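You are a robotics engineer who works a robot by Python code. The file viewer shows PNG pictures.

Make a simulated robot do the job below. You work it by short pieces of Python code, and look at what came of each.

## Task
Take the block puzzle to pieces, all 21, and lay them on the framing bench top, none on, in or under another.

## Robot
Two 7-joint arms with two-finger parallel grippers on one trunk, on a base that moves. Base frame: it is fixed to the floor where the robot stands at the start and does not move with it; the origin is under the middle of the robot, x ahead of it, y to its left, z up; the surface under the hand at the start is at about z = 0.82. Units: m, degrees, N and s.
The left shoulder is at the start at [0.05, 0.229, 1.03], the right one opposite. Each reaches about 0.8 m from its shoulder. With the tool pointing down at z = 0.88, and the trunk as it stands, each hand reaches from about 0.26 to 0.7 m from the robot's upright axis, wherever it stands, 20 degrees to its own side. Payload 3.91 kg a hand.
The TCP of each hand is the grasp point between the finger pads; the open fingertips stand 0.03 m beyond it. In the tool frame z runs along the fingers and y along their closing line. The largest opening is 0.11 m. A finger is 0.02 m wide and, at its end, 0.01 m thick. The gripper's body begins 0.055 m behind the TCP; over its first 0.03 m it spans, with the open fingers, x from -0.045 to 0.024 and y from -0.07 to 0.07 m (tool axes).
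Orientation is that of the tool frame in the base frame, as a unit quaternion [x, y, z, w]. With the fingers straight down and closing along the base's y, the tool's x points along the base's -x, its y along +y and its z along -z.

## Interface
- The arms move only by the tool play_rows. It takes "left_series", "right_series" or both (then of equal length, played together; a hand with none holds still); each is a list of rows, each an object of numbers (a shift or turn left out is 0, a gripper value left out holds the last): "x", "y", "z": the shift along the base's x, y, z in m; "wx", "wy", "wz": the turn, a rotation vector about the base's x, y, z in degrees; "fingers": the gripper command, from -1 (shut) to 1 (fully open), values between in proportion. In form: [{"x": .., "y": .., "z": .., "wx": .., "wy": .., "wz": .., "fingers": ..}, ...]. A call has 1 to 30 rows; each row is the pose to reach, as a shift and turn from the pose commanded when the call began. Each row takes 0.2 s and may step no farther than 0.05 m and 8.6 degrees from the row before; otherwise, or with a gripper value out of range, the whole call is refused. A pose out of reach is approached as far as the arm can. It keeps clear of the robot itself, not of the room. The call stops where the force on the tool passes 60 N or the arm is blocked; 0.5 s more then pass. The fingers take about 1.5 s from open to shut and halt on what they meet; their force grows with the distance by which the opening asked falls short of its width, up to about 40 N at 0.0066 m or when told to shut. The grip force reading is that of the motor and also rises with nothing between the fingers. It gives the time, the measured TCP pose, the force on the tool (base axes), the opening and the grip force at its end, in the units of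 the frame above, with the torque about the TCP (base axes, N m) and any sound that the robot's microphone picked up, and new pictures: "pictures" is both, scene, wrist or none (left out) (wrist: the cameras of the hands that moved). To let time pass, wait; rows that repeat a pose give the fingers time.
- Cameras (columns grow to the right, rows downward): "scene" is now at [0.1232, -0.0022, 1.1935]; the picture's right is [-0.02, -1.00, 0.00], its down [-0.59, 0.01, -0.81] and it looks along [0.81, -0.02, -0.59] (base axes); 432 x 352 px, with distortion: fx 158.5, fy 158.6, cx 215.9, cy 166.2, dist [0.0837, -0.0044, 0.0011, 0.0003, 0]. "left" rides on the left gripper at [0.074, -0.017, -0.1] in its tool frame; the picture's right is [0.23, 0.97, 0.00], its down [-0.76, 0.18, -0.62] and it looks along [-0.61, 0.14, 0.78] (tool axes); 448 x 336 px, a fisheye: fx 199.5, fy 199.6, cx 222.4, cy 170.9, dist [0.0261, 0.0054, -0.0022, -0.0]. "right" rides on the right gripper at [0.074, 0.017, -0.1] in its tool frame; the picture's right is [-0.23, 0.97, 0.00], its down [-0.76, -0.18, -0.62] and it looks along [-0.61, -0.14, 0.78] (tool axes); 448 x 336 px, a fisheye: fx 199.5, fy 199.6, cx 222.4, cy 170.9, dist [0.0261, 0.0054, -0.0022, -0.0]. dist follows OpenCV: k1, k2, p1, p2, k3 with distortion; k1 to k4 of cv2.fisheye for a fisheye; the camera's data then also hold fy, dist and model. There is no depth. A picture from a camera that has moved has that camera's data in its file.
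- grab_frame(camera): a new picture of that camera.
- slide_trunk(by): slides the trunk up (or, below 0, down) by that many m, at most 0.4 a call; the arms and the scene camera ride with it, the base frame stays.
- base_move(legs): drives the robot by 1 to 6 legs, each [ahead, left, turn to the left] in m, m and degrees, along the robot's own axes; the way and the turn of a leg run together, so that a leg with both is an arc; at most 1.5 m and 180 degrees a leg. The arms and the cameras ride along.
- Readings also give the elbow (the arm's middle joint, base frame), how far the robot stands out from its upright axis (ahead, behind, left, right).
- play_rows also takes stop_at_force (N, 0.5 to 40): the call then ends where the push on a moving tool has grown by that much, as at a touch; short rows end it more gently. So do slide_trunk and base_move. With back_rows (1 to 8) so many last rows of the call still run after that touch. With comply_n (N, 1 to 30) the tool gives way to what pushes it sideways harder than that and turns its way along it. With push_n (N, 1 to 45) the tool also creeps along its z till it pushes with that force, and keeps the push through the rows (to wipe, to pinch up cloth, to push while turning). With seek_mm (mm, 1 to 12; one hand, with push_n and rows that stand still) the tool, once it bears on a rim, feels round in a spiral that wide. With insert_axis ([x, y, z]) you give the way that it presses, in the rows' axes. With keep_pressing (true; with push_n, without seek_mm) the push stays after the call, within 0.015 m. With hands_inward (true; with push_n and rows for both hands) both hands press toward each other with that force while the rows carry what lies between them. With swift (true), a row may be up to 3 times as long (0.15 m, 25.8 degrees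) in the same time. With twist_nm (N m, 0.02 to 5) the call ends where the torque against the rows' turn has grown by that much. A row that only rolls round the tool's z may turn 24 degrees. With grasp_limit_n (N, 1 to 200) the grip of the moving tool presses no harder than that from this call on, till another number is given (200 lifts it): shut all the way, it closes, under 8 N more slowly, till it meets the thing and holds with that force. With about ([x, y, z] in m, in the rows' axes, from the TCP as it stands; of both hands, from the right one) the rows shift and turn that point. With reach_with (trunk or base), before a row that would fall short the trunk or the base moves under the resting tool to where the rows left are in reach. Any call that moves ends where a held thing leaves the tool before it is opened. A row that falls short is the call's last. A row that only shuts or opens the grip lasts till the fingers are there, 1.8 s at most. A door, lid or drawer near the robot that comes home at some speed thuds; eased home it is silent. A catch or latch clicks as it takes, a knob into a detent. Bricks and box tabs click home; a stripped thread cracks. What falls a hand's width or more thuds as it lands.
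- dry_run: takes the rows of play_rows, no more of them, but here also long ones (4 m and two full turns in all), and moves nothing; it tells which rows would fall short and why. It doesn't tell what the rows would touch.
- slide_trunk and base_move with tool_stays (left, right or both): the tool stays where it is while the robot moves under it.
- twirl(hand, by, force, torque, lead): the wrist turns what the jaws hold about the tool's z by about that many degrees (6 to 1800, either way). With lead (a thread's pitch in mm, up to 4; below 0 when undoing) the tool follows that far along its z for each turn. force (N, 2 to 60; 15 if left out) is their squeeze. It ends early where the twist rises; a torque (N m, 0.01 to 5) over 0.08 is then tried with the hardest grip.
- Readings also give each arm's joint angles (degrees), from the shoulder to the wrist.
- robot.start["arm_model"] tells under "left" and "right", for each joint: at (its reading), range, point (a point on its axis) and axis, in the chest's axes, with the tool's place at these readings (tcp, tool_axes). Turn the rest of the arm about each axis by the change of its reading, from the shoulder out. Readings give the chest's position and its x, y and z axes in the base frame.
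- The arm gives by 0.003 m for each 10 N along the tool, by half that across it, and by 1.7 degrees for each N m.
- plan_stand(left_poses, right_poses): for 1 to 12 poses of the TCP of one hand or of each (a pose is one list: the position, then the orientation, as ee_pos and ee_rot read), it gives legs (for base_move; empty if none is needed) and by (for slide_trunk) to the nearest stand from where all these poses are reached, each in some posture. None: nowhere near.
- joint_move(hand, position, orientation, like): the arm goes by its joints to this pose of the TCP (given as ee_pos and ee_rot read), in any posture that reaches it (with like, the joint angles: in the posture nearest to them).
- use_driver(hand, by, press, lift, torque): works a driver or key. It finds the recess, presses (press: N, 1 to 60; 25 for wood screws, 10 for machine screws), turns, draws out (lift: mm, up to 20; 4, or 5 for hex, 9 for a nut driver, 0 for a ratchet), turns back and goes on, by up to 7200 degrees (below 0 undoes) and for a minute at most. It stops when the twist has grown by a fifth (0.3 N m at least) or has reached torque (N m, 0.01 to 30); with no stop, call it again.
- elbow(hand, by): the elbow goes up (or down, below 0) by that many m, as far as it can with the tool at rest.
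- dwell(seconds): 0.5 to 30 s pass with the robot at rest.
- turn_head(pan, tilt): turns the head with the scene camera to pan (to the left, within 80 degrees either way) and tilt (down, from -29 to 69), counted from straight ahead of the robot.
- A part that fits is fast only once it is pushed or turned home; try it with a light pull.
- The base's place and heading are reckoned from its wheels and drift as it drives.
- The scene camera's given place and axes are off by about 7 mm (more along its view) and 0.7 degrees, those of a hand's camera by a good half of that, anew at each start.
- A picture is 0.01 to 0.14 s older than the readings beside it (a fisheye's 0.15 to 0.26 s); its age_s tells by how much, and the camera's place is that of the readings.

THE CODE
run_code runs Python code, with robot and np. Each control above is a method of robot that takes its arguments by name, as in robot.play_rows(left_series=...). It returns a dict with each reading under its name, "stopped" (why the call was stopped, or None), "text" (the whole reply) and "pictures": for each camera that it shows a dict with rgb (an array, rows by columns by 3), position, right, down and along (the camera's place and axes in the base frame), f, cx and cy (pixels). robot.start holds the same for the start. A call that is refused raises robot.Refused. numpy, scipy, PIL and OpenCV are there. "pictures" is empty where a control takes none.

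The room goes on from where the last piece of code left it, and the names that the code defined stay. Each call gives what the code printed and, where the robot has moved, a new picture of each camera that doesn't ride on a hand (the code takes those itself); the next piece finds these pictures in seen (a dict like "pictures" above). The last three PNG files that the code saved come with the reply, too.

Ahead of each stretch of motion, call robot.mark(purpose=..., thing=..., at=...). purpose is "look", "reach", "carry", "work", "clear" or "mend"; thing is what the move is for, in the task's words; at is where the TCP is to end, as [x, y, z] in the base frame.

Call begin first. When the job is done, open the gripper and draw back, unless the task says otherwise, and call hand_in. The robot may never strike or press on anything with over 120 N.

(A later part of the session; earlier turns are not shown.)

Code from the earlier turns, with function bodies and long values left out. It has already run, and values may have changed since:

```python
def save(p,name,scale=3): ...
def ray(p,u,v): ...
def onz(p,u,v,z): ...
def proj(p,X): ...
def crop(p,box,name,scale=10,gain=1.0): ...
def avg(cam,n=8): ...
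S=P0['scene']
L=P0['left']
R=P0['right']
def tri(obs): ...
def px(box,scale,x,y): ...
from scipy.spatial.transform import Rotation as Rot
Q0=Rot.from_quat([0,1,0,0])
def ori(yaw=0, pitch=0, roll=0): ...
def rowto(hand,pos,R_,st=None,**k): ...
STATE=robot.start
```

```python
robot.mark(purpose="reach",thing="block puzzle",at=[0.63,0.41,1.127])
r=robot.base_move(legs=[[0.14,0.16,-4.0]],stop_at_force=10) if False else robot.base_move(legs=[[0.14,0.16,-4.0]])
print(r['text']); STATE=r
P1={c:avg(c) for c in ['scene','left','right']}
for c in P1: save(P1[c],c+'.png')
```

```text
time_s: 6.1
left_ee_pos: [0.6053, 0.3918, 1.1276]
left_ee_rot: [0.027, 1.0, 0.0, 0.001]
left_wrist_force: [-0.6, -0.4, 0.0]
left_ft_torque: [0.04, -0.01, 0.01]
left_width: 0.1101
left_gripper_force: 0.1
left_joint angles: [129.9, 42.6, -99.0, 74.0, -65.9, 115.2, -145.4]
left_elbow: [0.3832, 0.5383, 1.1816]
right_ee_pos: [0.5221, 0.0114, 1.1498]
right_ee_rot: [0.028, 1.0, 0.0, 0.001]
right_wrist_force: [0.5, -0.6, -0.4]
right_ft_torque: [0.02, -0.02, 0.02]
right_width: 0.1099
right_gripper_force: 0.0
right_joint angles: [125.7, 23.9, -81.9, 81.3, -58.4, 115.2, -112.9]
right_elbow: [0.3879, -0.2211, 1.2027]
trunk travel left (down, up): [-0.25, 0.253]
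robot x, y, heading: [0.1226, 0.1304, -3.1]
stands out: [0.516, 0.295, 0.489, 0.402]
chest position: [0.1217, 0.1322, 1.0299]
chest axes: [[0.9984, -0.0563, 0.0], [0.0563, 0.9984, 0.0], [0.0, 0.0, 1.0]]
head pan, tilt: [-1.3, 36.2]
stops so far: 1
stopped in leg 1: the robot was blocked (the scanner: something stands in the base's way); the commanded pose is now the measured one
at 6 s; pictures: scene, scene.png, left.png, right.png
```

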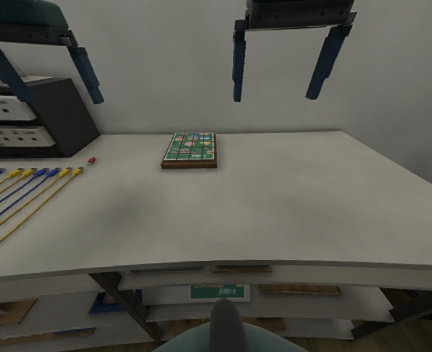

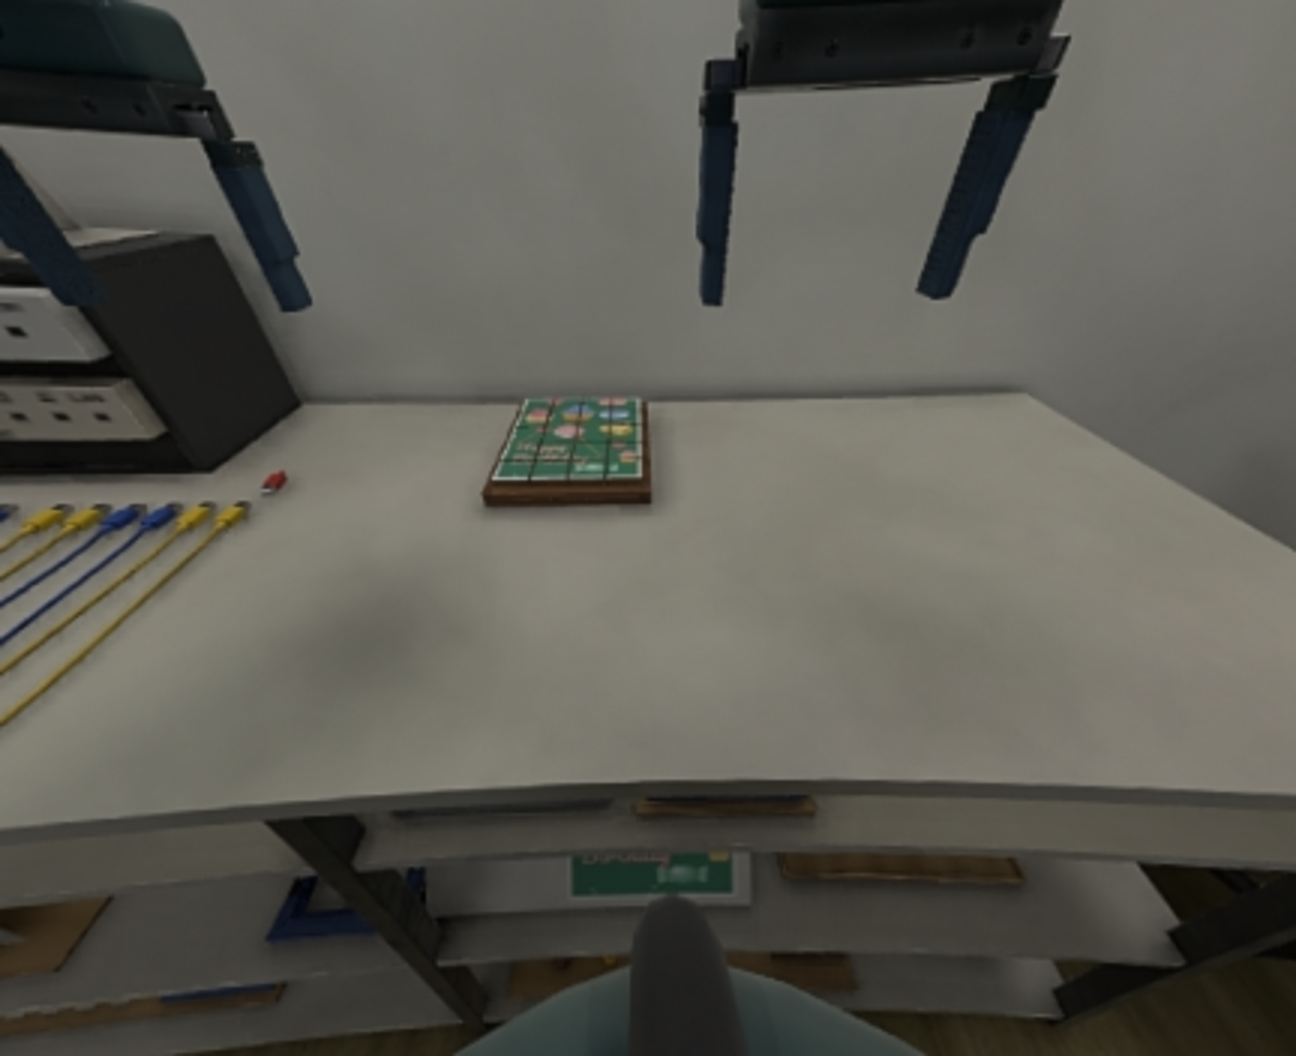

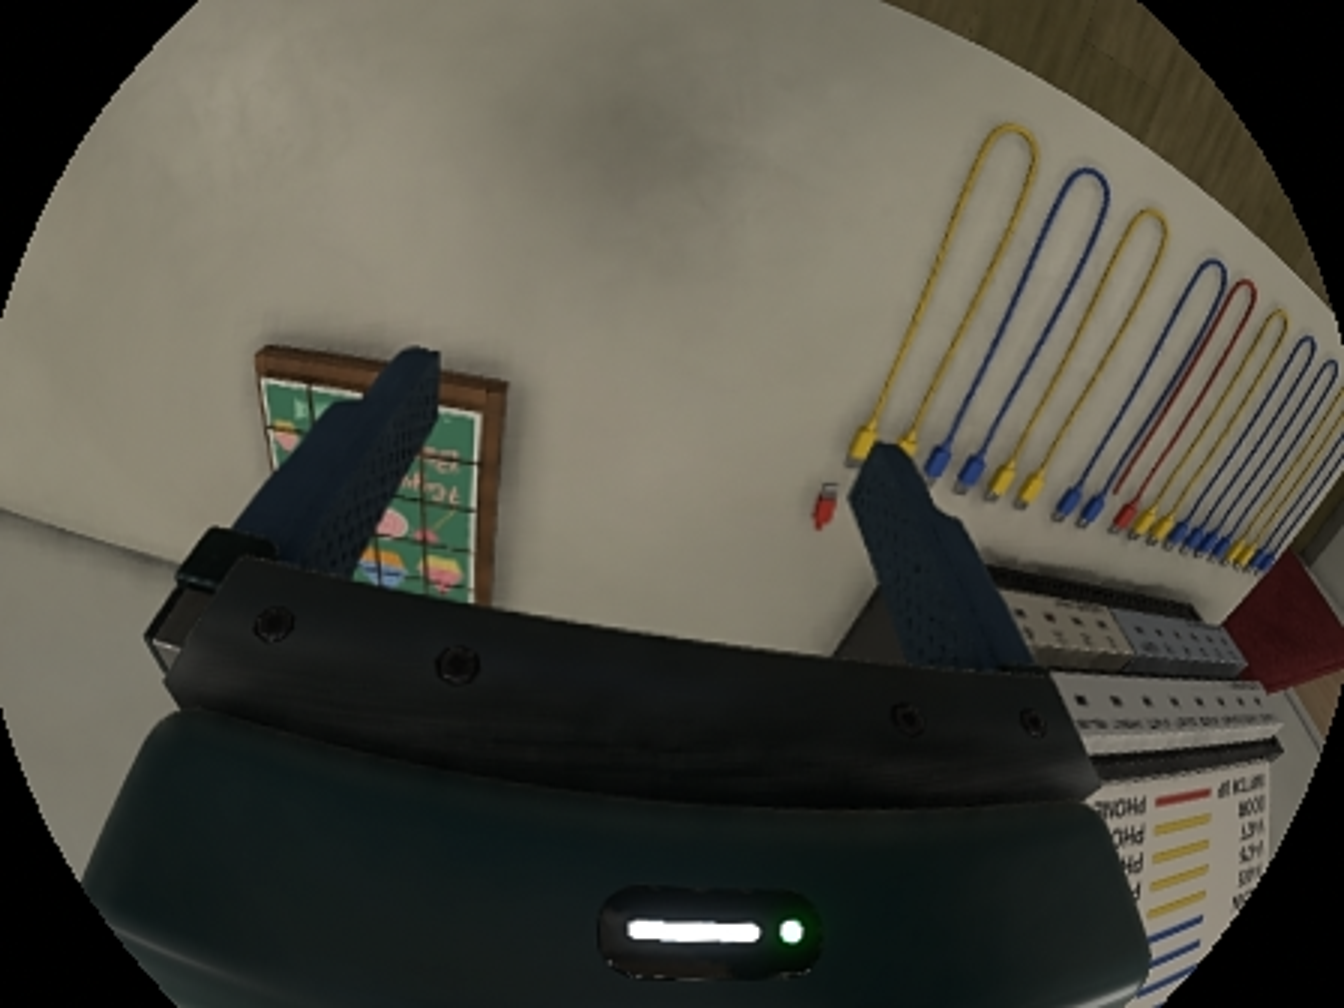

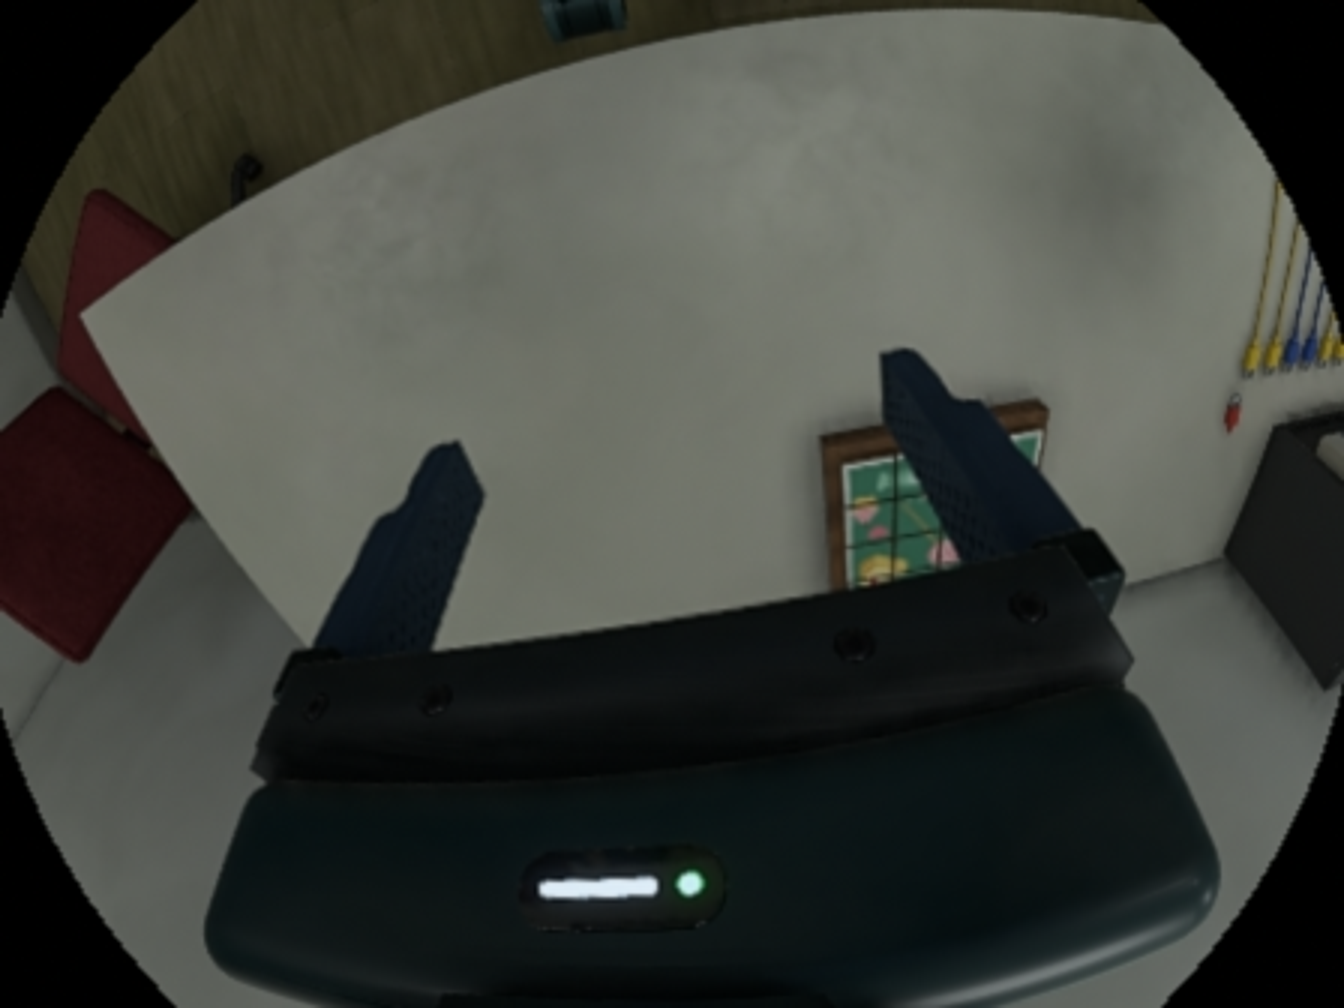

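```python
S=P1['scene'];L=P1['left'];R=P1['right']
crop(S,(155,125,225,175),'a.png',18,1.6)
crop(L,(80,108,180,208),'b.png',12,1.9)
crop(R,(265,125,360,205),'c.png',13,1.9)
```

```text
at 6 s; pictures: a.png, b.png, c.png
```

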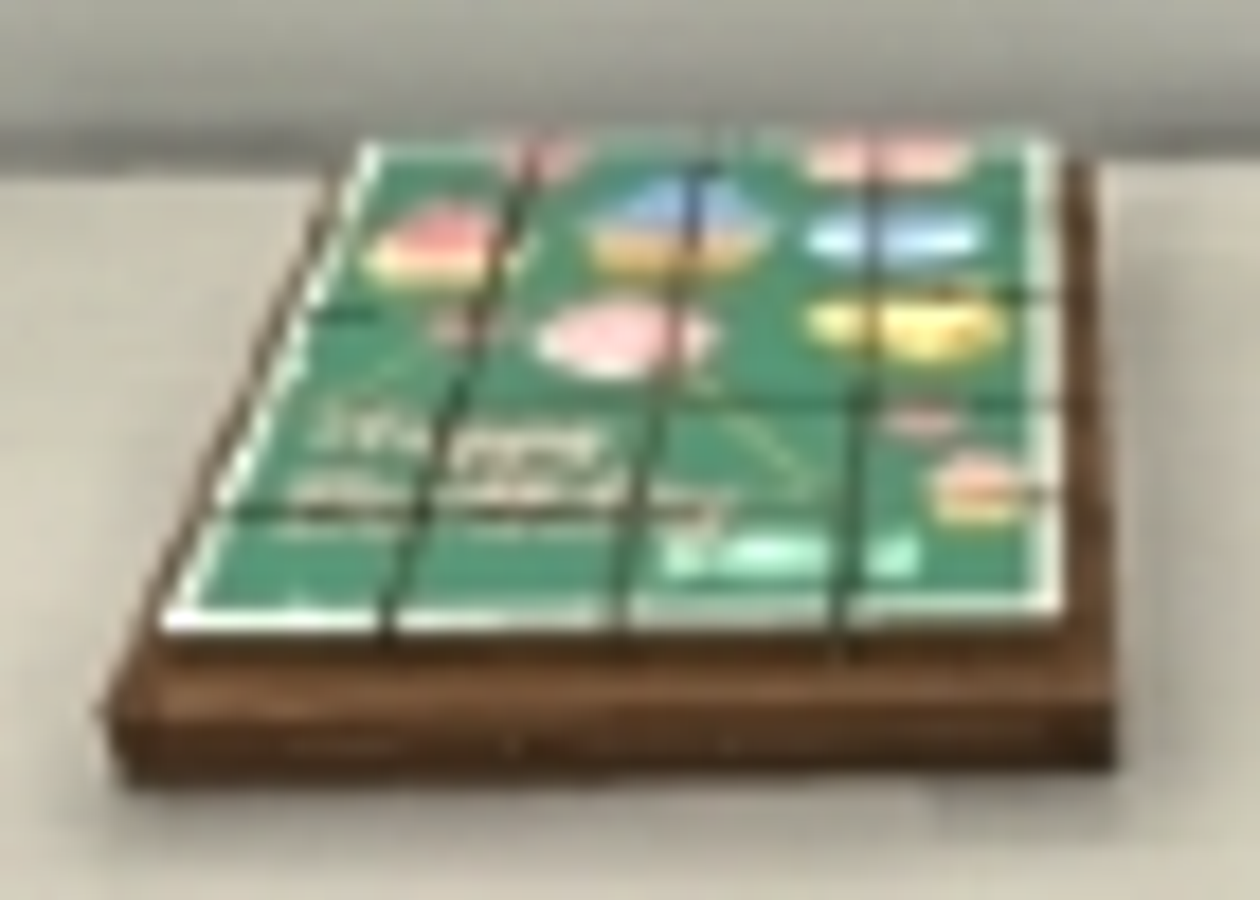

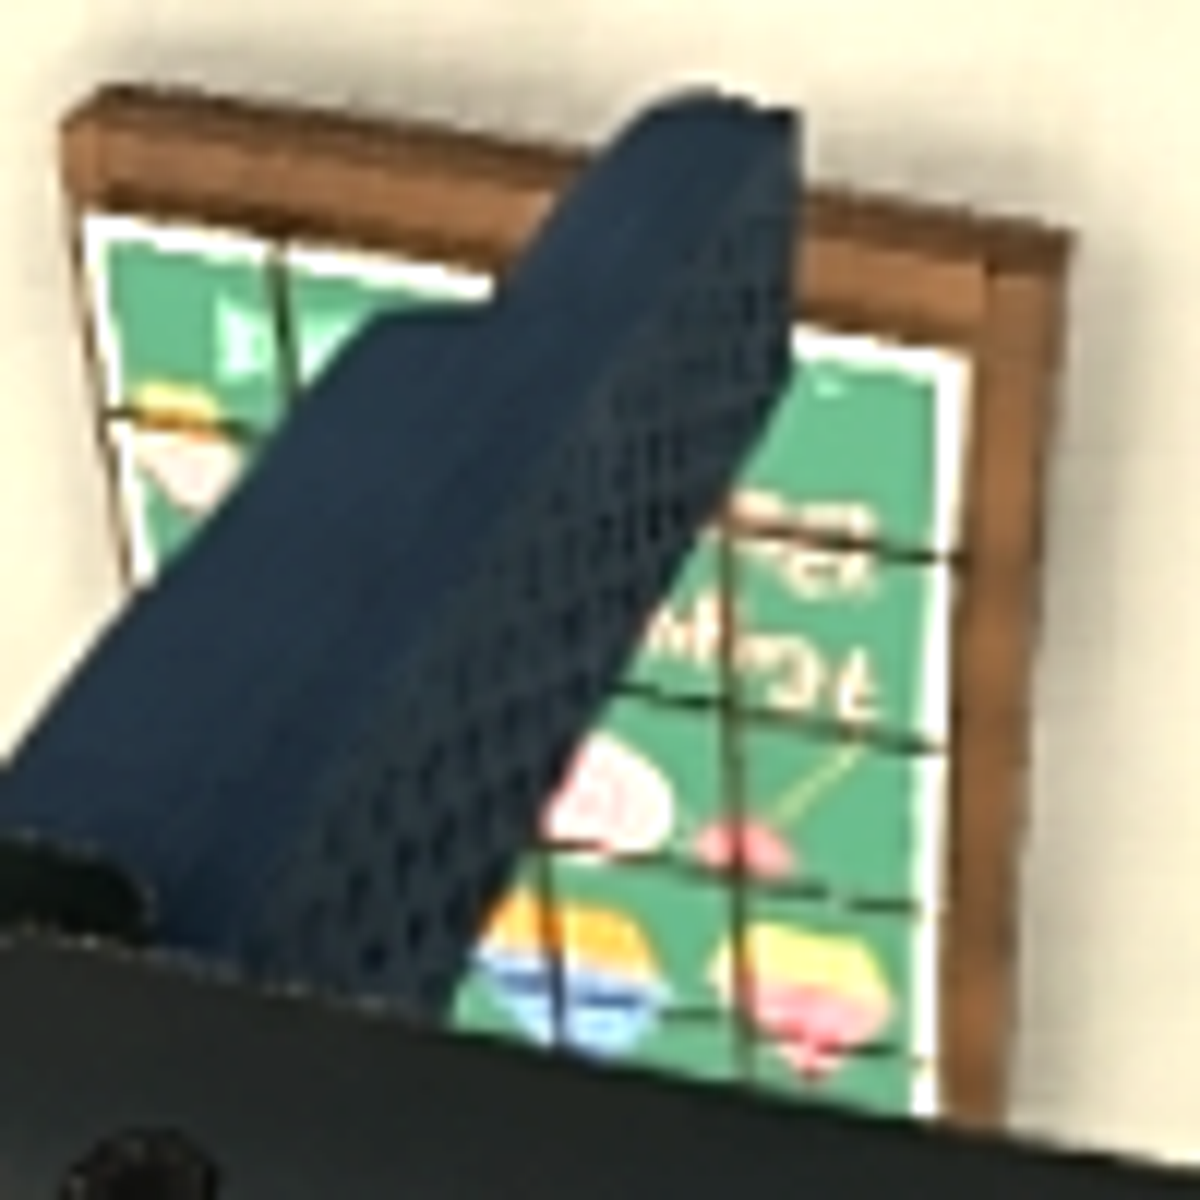

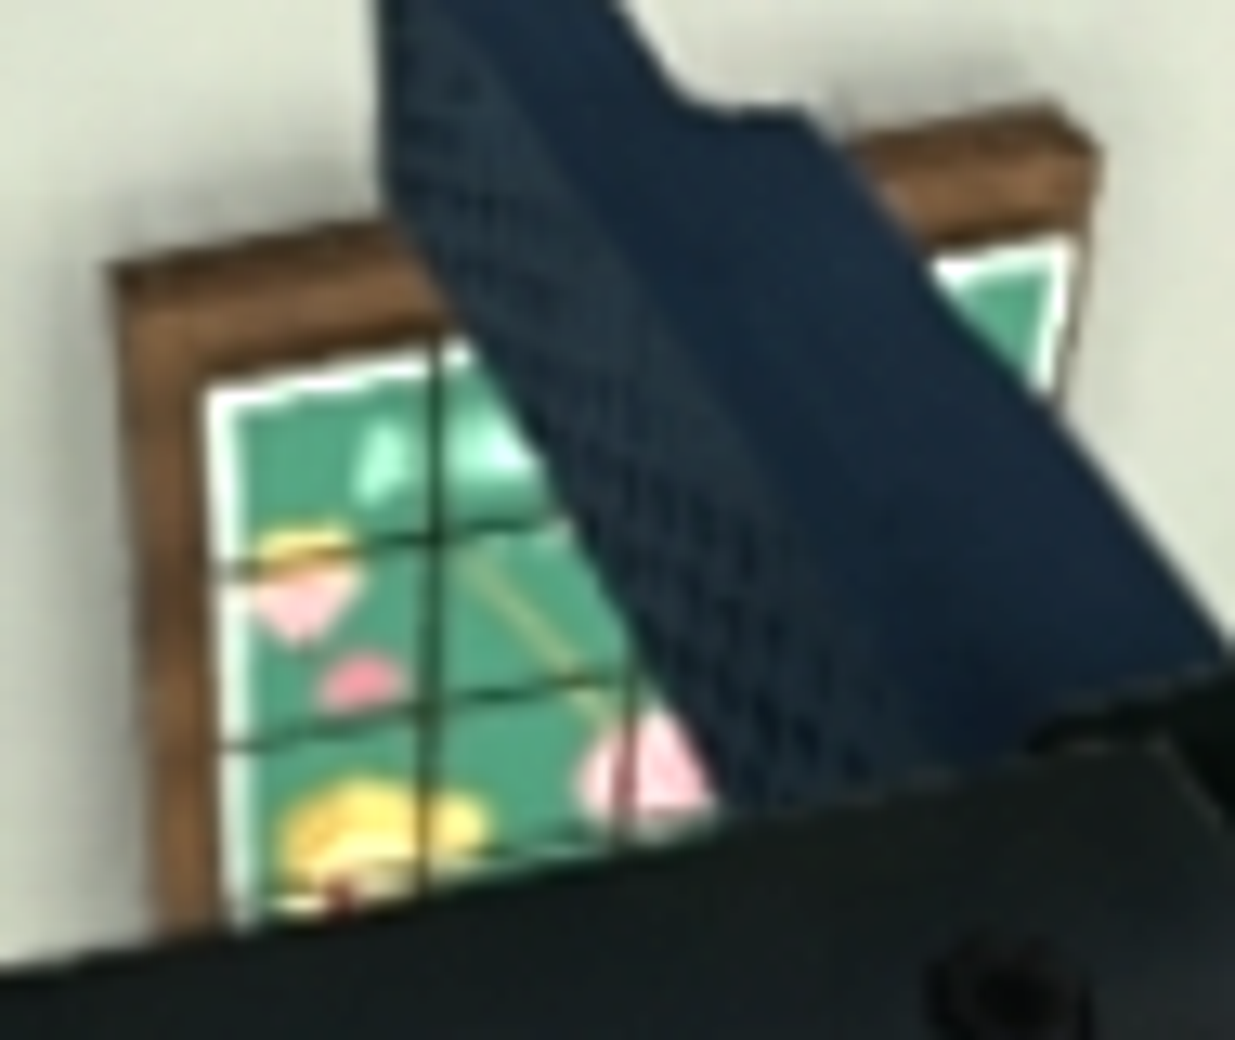

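```python
np.set_printoptions(precision=4,suppress=True,linewidth=150)
s=lambda x,y:(S,*px((155,125),18,x,y)); l=lambda x,y:(L,*px((80,108),12,x,y)); rr=lambda x,y:(R,*px((265,125),13,x,y))
obs={
'blkFL':[s(160,630),l(968,358),rr(1075,237)],
'blkFR':[s(1060,615),l(82,213),rr(205,392)],
'rimFL':[s(103,718),l(1048,283),rr(1102,152)],
'rimFR':[s(1115,705),l(62,125),rr(130,312)],
'botFL':[s(125,788),l(1075,232),rr(1050,103)],
'botFR':[s(1115,770),l(105,85),rr(108,265)],
}
for k,o in obs.items():
    print(k,*tri(o)); print('    LR',*tri(o[1:]))
for z in (0.857,):
    for uv in [(160,630),(390,628),(622,625),(842,618),(1060,615),(365,143),(1052,135)]: print(onz(*s(*uv),z))
    for uv in [(968,358),(953,558),(942,748),(930,908),(922,1060)]: print('L',onz(*l(*uv),z))
    for uv in [(205,392),(213,572),(222,748),(435,350),(430,540),(428,708),(425,865)]: print('R',onz(*rr(*uv),z))
```

```text
blkFL [0.753  0.2795 0.8588] [array([-0.2,  0.8]), array([-0.8, -0. ]), array([0.6, 0.9])]
    LR [0.7544 0.2804 0.8543] [array([ 0.2, -0.4]), array([0. , 0.4])]
blkFR [0.7414 0.0946 0.8606] [array([-0.5,  0.8]), array([-0.8, -0. ]), array([0.2, 1.1])]
    LR [0.7421 0.095  0.8569] [array([ 0.1, -0.5]), array([0. , 0.5])]
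rimFL [0.7428 0.2916 0.8457] [array([-0.2,  0.5]), array([-0.5, -0.1]), array([0.3, 0.7])]
    LR [0.7436 0.2924 0.8428] [array([ 0.1, -0.3]), array([0. , 0.3])]
rimFR [0.729  0.084  0.8469] [array([-0.5,  0.6]), array([-0.5, -0.3]), array([-0.1,  1. ])]
    LR [0.7293 0.0847 0.8448] [array([ 0.2, -0.6]), array([0. , 0.6])]
botFL [0.7429 0.2912 0.8259] [array([-0.2,  0.9]), array([-0.9,  0.2]), array([0.6, 0.8])]
    LR [0.7444 0.2923 0.8204] [array([ 0.1, -0.2]), array([-0. ,  0.2])]
botFR [0.7284 0.0837 0.8302] [array([-0.4,  0.6]), array([-0.6, -0.1]), array([0.1, 0.9])]
    LR [0.7289 0.0841 0.8274] [array([ 0.1, -0.4]), array([0. , 0.4])]
[0.7613 0.2807 0.857 ]
[0.7584 0.2332 0.857 ]
[0.7558 0.1848 0.857 ]
[0.7548 0.1385 0.857 ]
[0.7523 0.0921 0.857 ]
[1.0038 0.2688 0.857 ]
[0.996  0.0781 0.857 ]
L [0.754  0.2808 0.857 ]
L [0.7986 0.2776 0.857 ]
L [0.8461 0.2742 0.857 ]
L [0.8915 0.2699 0.857 ]
L [0.9401 0.2656 0.857 ]
R [0.7407 0.095  0.857 ]
R [0.7843 0.0919 0.857 ]
R [0.8321 0.0892 0.857 ]
R [0.7432 0.1404 0.857 ]
R [0.7889 0.1368 0.857 ]
R [0.8343 0.1344 0.857 ]
R [0.8819 0.1321 0.857 ]
at 6 s; pictures: none, as the robot has not moved
```

```python
crop(R,(110,135,175,225),'a.png',14,4)
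crop(R,(280,105,370,200),'b.png',13,4)
def totool(hand,X,st=None):
    st=st or STATE
    return Rot.from_quat(st[hand+'_ee_rot']).inv().apply(np.array(X)-np.array(st[hand+'_ee_pos']))
def onplane_tool(p,hand,u,v,y):
    Rt=Rot.from_quat(STATE[hand+'_ee_rot'])
    o=totool(hand,p['position']); d=Rt.inv().apply(ray(p,u,v))
    return o+d*(y-o[1])/d[1]
for uv in [(152.5,147),(161,164),(152,192),(144,217)]: print(onplane_tool(R,'right',*uv,-0.055))
for uv in [(293.5,117.5),(294,139),(310,165),(320,186)]: print(onplane_tool(R,'right',*uv,0.055))
print(totool('right',R['position']))
```

```text
[ 0.0087 -0.055   0.0323]
[-0.0092 -0.055   0.0326]
[-0.0111 -0.055   0.0003]
[-0.0118 -0.055  -0.023 ]
[0.013  0.055  0.0241]
[-0.0054  0.055   0.0254]
[-0.0036  0.055  -0.0095]
[-0.0049  0.055  -0.027 ]
[ 0.0748  0.0188 -0.1009]
at 6 s; pictures: a.png, b.png
```

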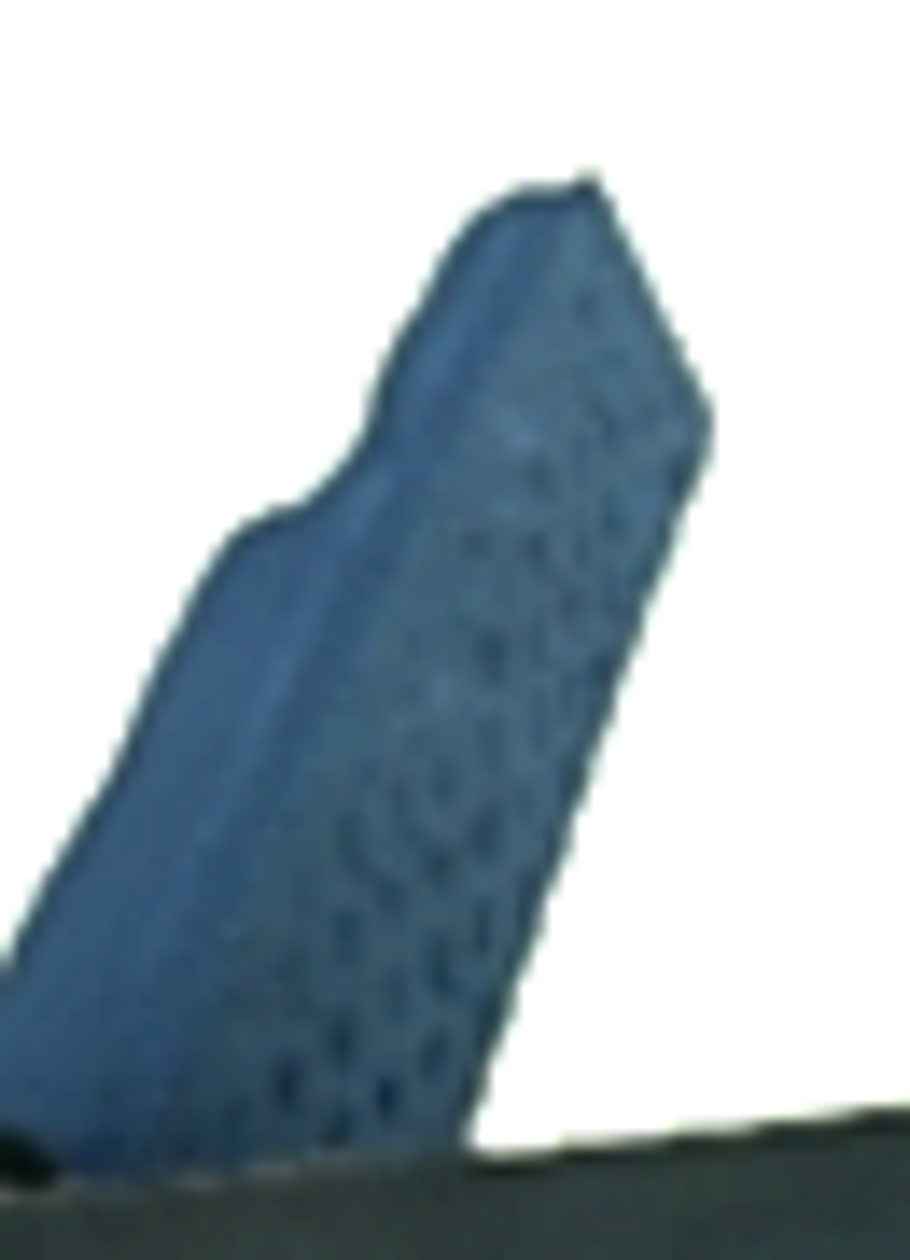

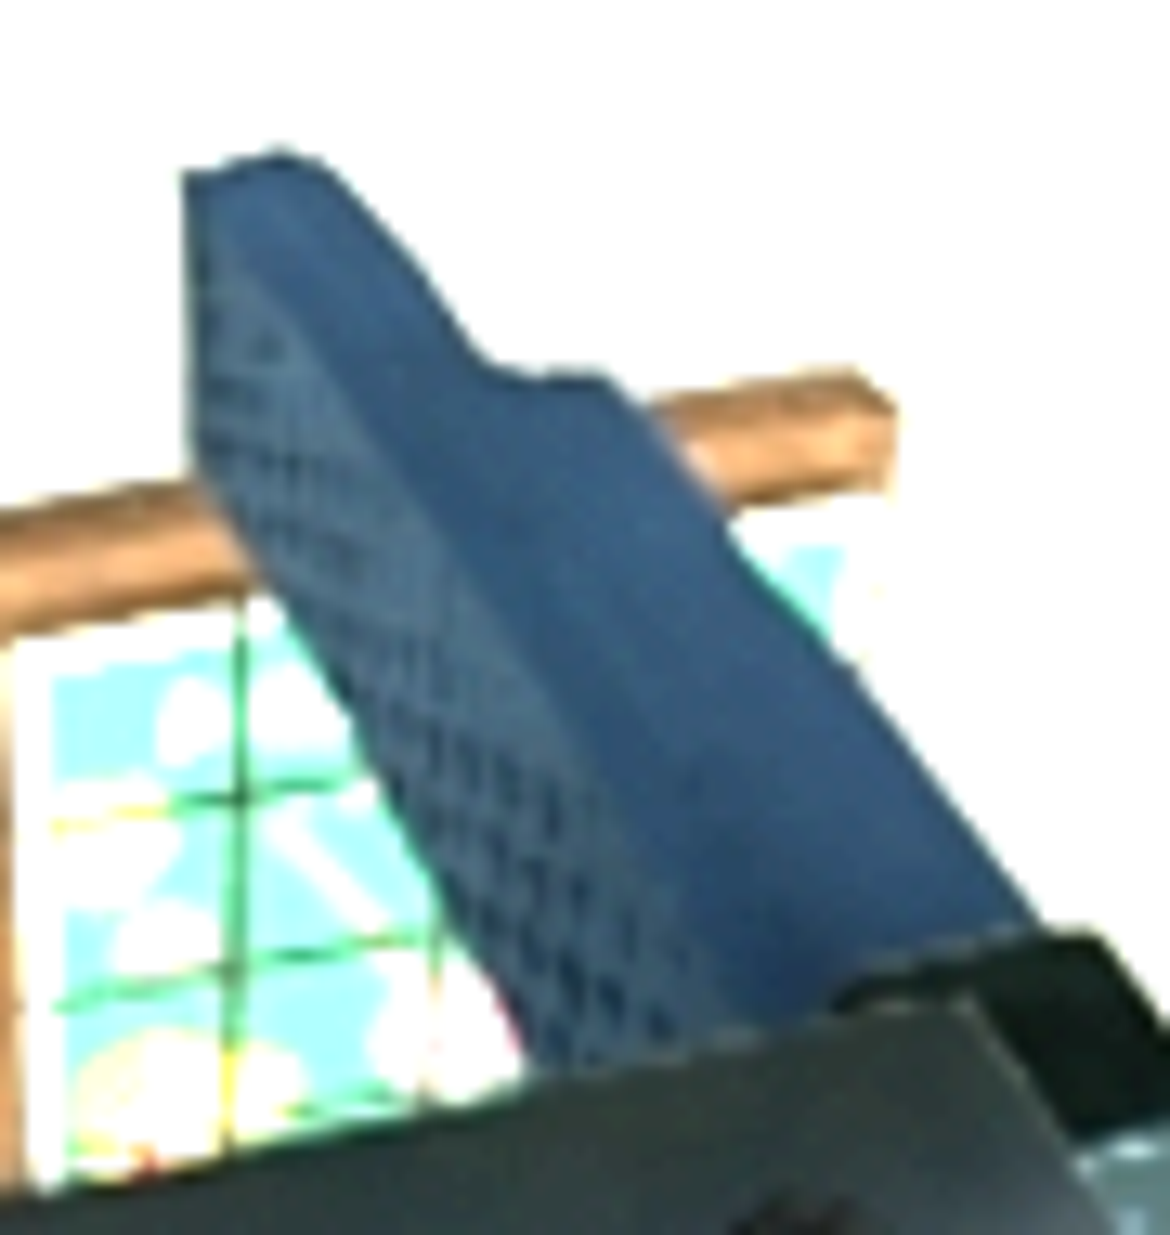

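```python
O=np.array([0.1226,0.1304,0.]); ANG=-3.7
RF=Rot.from_euler('z',ANG,degrees=True)
def W(u,v,z): return O+RF.apply([u,v,z])
def U(X): return RF.inv().apply(np.array(X)-O)
SG={'left':1,'right':-1}
def hor(hand,roll=0,pitch=0,yaw=0):
    # closing line along u, camera inward; roll>0: fingertips lean inward
    return RF*Rot.from_euler('z',yaw,degrees=True)*ori(90*SG[hand],pitch,-roll*SG[hand])
def tcp(tip,R_): return np.array(tip)-R_.apply([0,0,0.03])
def dry2(seq):
    l=[rowto('left',tcp(W(u,v+hw,z),hor('left',ro,pi)),hor('left',ro,pi)) for u,v,z,hw,ro,pi in seq]
    r_=[rowto('right',tcp(W(u,v-hw,z),hor('right',ro,pi)),hor('right',ro,pi)) for u,v,z,hw,ro,pi in seq]
    return robot.dry_run(left_series=l,right_series=r_)['text'].replace('\n',' ')
print(U([0.864,0.18,0]),U([0.409,0.15,0]),U([0.5,0.56,0]),U(onz(L,283,155,0.824)),U(onz(L,275,168,0.824)),U(onz(L,333,42,0.824)))
for pit in (15,20,25,30):
    for u in (0.66,0.69,0.72):
        print(pit,u,dry2([(0.6,0.097,0.95,0.14,10,pit),(u,0.097,0.83,0.115,10,pit)])[:220])
for u,v in [(0.33,0),(0.36,0),(0.45,0),(0.55,0),(0.6,0),(0.63,0),(0.35,0.26),(0.45,0.26),(0.5,0.26),(0.35,-0.26),(0.45,-0.26),(0.5,-0.26)]:
    print(u,v,dry2([(0.5,0.0,0.95,0.14,10,0),(0.5,0.0,0.89,0.1,10,0),(u,v,0.89,0.1,10,0),(u,v,0.84,0.1,10,0)])[:220])
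```

```text
[0.7367 0.0973 0.    ] [0.2845 0.038  0.    ] [0.3489 0.4531 0.    ] [0.619  0.4851 0.824 ] [0.6624 0.4809 0.824 ] [0.3301 0.4876 0.824 ]
15 0.66 every row is in reach
15 0.69 every row is in reach
15 0.72 left hand would fall short: row 2 (row 2: the arm is stretched; short by 0.008 m and 0.0 degrees; no clear posture reaches the last pose from here; it does with the base 0.1 m ahead and 0.0 to the left; it does with the 
20 0.66 every row is in reach
20 0.69 every row is in reach
20 0.72 right hand would fall short: row 2 (row 2: joint 4 at its end (1 is at the shoulder); short by 0.009 m and 0.0 degrees; no clear posture reaches the last pose from here; it does with the base 0.1 m ahead and 0.0 to the l
25 0.66 every row is in reach
25 0.69 every row is in reach
25 0.72 every row is in reach
30 0.66 every row is in reach
30 0.69 every row is in reach
30 0.72 every row is in reach
0.33 0 every row is in reach
0.36 0 every row is in reach
0.45 0 every row is in reach
0.55 0 every row is in reach
0.6 0 every row is in reach
0.63 0 every row is in reach
0.35 0.26 every row is in reach
0.45 0.26 every row is in reach
0.5 0.26 every row is in reach
0.35 -0.26 every row is in reach
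0.45 -0.26 every row is in reach
0.5 -0.26 every row is in reach
at 6 s; pictures: scene
```

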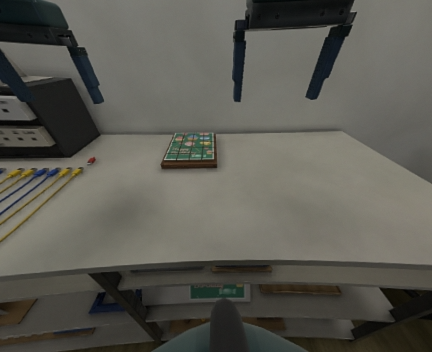

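```python
from scipy.spatial.transform import Slerp
def fw(w): return float(np.clip(2*w/0.11-1,-1,1))
CMD={h:[np.array(STATE[h+'_ee_pos']),Rot.from_quat(STATE[h+'_ee_rot']),1.0] for h in SG}
def dense(hand,wps,rad=0.03):
    # wps: list of (tcp pos, rot, finger cmd or None); rounded corners
    p=[CMD[hand][0]]+[np.array(w[0],float) for w in wps]
    Rs=[CMD[hand][1]]+[w[1] for w in wps]
    f=[CMD[hand][2]]
    for w in wps: f.append(f[-1] if w[2] is None else w[2])
    n=len(p)-1; t=np.linspace(0,n,n*200+1)
    Pm=np.array(p); X=np.stack([np.interp(t,np.arange(n+1),Pm[:,k]) for k in range(3)],1)
    for i in range(1,n):
        la=np.linalg.norm(p[i]-p[i-1]);lb=np.linalg.norm(p[i+1]-p[i])
        if la<1e-6 or lb<1e-6: continue
        ri=wps[i-1][3] if len(wps[i-1])>3 else rad
        if ri<=0: continue
        a=min(ri/la,0.5);b=min(ri/lb,0.5)
        A=p[i]+(p[i-1]-p[i])*a;B=p[i]+(p[i+1]-p[i])*b
        m=(t>=i-a)&(t<=i+b)
        s=np.where(t[m]<i,0.5*(t[m]-(i-a))/a,0.5+0.5*(t[m]-i)/b)[:,None]
        X[m]=(1-s)**2*A+2*s*(1-s)*p[i]+s**2*B
    Rr=Slerp(np.arange(n+1),Rot.concatenate(Rs))(t)
    F=np.interp(t,np.arange(n+1),f)
    return t,X,Rr,F
def profile(N,ease=0.25):
    tt=np.linspace(0,1,2001); v=np.minimum(1,np.minimum(0.15+0.85*tt/ease,0.15+0.85*(1-tt)/ease))
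    c=np.cumsum(v);c=(c-c[0])/(c[-1]-c[0]); return np.interp(np.arange(1,N+1)/N,tt,c)
def cost(d,step,astep):
    t,X,Rr,F=d
    dp=np.linalg.norm(np.diff(X,axis=0),axis=1)/step
    da=np.degrees((Rr[1:]*Rr[:-1].inv()).magnitude())/astep
    df=np.abs(np.diff(F))/0.27
    return np.maximum(np.maximum(dp,da),df)+1e-9
def mkrows(paths,step=0.045,astep=8.0,rad=0.03,sync=False,N=None,hold=0):
    D={h:dense(h,w,rad) for h,w in paths.items()}
    C={h:cost(D[h],step,astep) for h in D}
    if sync:
        c=np.max([C[h] for h in D],0); C={h:c for h in D}
    C={h:np.concatenate([[0],np.cumsum(C[h])]) for h in D}
    tot=max(C[h][-1] for h in D)
    if N is None: N=max(2,int(np.ceil(tot*1.28)))
    fr=profile(N); out={}
    for h in D:
        t,X,Rr,F=D[h]; ts=np.interp(fr*C[h][-1],C[h],t); ts[-1]=t[-1]
        Xs=np.stack([np.interp(ts,t,X[:,k]) for k in range(3)],1)-CMD[h][0]
        Ws=np.degrees((Slerp(t,Rr)(ts)*CMD[h][1].inv()).as_rotvec()); Fs=np.interp(ts,t,F)
        rows=[dict(x=float(a[0]),y=float(a[1]),z=float(a[2]),wx=float(b[0]),wy=float(b[1]),wz=float(b[2]),fingers=float(np.clip(f,-1,1))) for a,b,f in zip(Xs,Ws,Fs)]
        out[h]=rows+[dict(rows[-1]) for _ in range(hold)]
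    return out
LOG=[]
def show(r,hands=('left','right')):
    for h in hands:
        Rm=Rot.from_quat(r[h+'_ee_rot']); tip=np.array(r[h+'_ee_pos'])+Rm.apply([0,0,0.03])
        print(h,'tip',U(tip),'F',RF.inv().apply(r[h+'_wrist_force']).round(1),'w',r[h+'_width'],'g',r[h+'_gripper_force'],'err',((np.array(r[h+'_ee_pos'])-CMD[h][0])*1000).round(1),round(np.degrees((Rm*CMD[h][1].inv()).magnitude()),2),r[h+'_joint angles'])
    print('t',r['time_s'],'stopped',r['stopped'],[ln for ln in r['text'].split('\n') if not any(ln.startswith(k) for k in ('left_','right_','time_s','trunk travel','robot x','stands out','chest','head pan','stops so far'))])
def play(rows,resync=False,quiet=False,**k):
    global STATE
    r=robot.play_rows(**{h+'_series':v for h,v in rows.items()},**k); STATE=r
    for h,v in rows.items():
        e=v[-1]
        CMD[h][0]=CMD[h][0]+np.array([e.get('x',0),e.get('y',0),e.get('z',0)])
        CMD[h][1]=Rot.from_rotvec(np.radians([e.get('wx',0),e.get('wy',0),e.get('wz',0)]))*CMD[h][1]
        for q in v:
            if 'fingers' in q: CMD[h][2]=q['fingers']
    LOG.append({k_:v for k_,v in r.items() if k_!='pictures'})
    if not quiet: show(r,list(rows))
    if r['stopped'] or resync:
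        for h in rows:
            CMD[h][0]=np.array(r[h+'_ee_pos']);CMD[h][1]=Rot.from_quat(r[h+'_ee_rot'])
    return r
def dry(rows): return robot.dry_run(**{h+'_series':v for h,v in rows.items()})['text']
def wp(hand,u,v,z,roll=0,pitch=0,yaw=0,w=None,rad=None):
    R_=hor(hand,roll,pitch,yaw); o=(tcp(W(u,v,z),R_),R_,None if w is None else fw(w))
    return o if rad is None else o+(rad,)
paths={h:[wp(h,0.675,0.097+SG[h]*0.135,0.885,10,15,w=0.008)] for h in SG}
rows=mkrows(paths); print(len(rows['left']),dry(rows))
robot.mark(purpose="reach",thing="block puzzle tray",at=[float(a) for a in paths['left'][-1][0]])
r=play(rows)
def snap(cams=('scene','left','right'),n=4):
    out={}
    for c in cams:
        out[c]=avg(c,n); out[c]['state']={k:v for k,v in STATE.items() if k!='pictures'}; out[c]['cmd']={h:(CMD[h][0].copy(),CMD[h][1]) for h in SG}
    return out
P2=snap()
for c in P2: crop(P2[c],(0,0,P2[c]['rgb'].shape[1],P2[c]['rgb'].shape[0]),c+'.png',3,1.5)
```

```text
15 every row is in reach
left tip [0.6763 0.2305 0.8846] F [0.6 0.4 0.6] w 0.01 g 0.1 err [ 1.3 -1.6 -0.4] 0.19 [104.6, 24.6, -111.6, 46.5, -65.1, 70.9, -71.0]
right tip [ 0.674  -0.0379  0.8847] F [ 0.1 -1.2 -1. ] w 0.01 g 0.0 err [-1.1  0.  -0.3] 0.36 [102.8, 3.5, -109.4, 38.8, -67.5, 70.5, -55.3]
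t 9.5 stopped None ["left joints allow a turn about the tool's z of: [100.0, -250.0]", "right joints allow a turn about the tool's z of: [230.0, -110.0]"]
at 9 s; pictures: scene, scene.png, left.png, right.png
```

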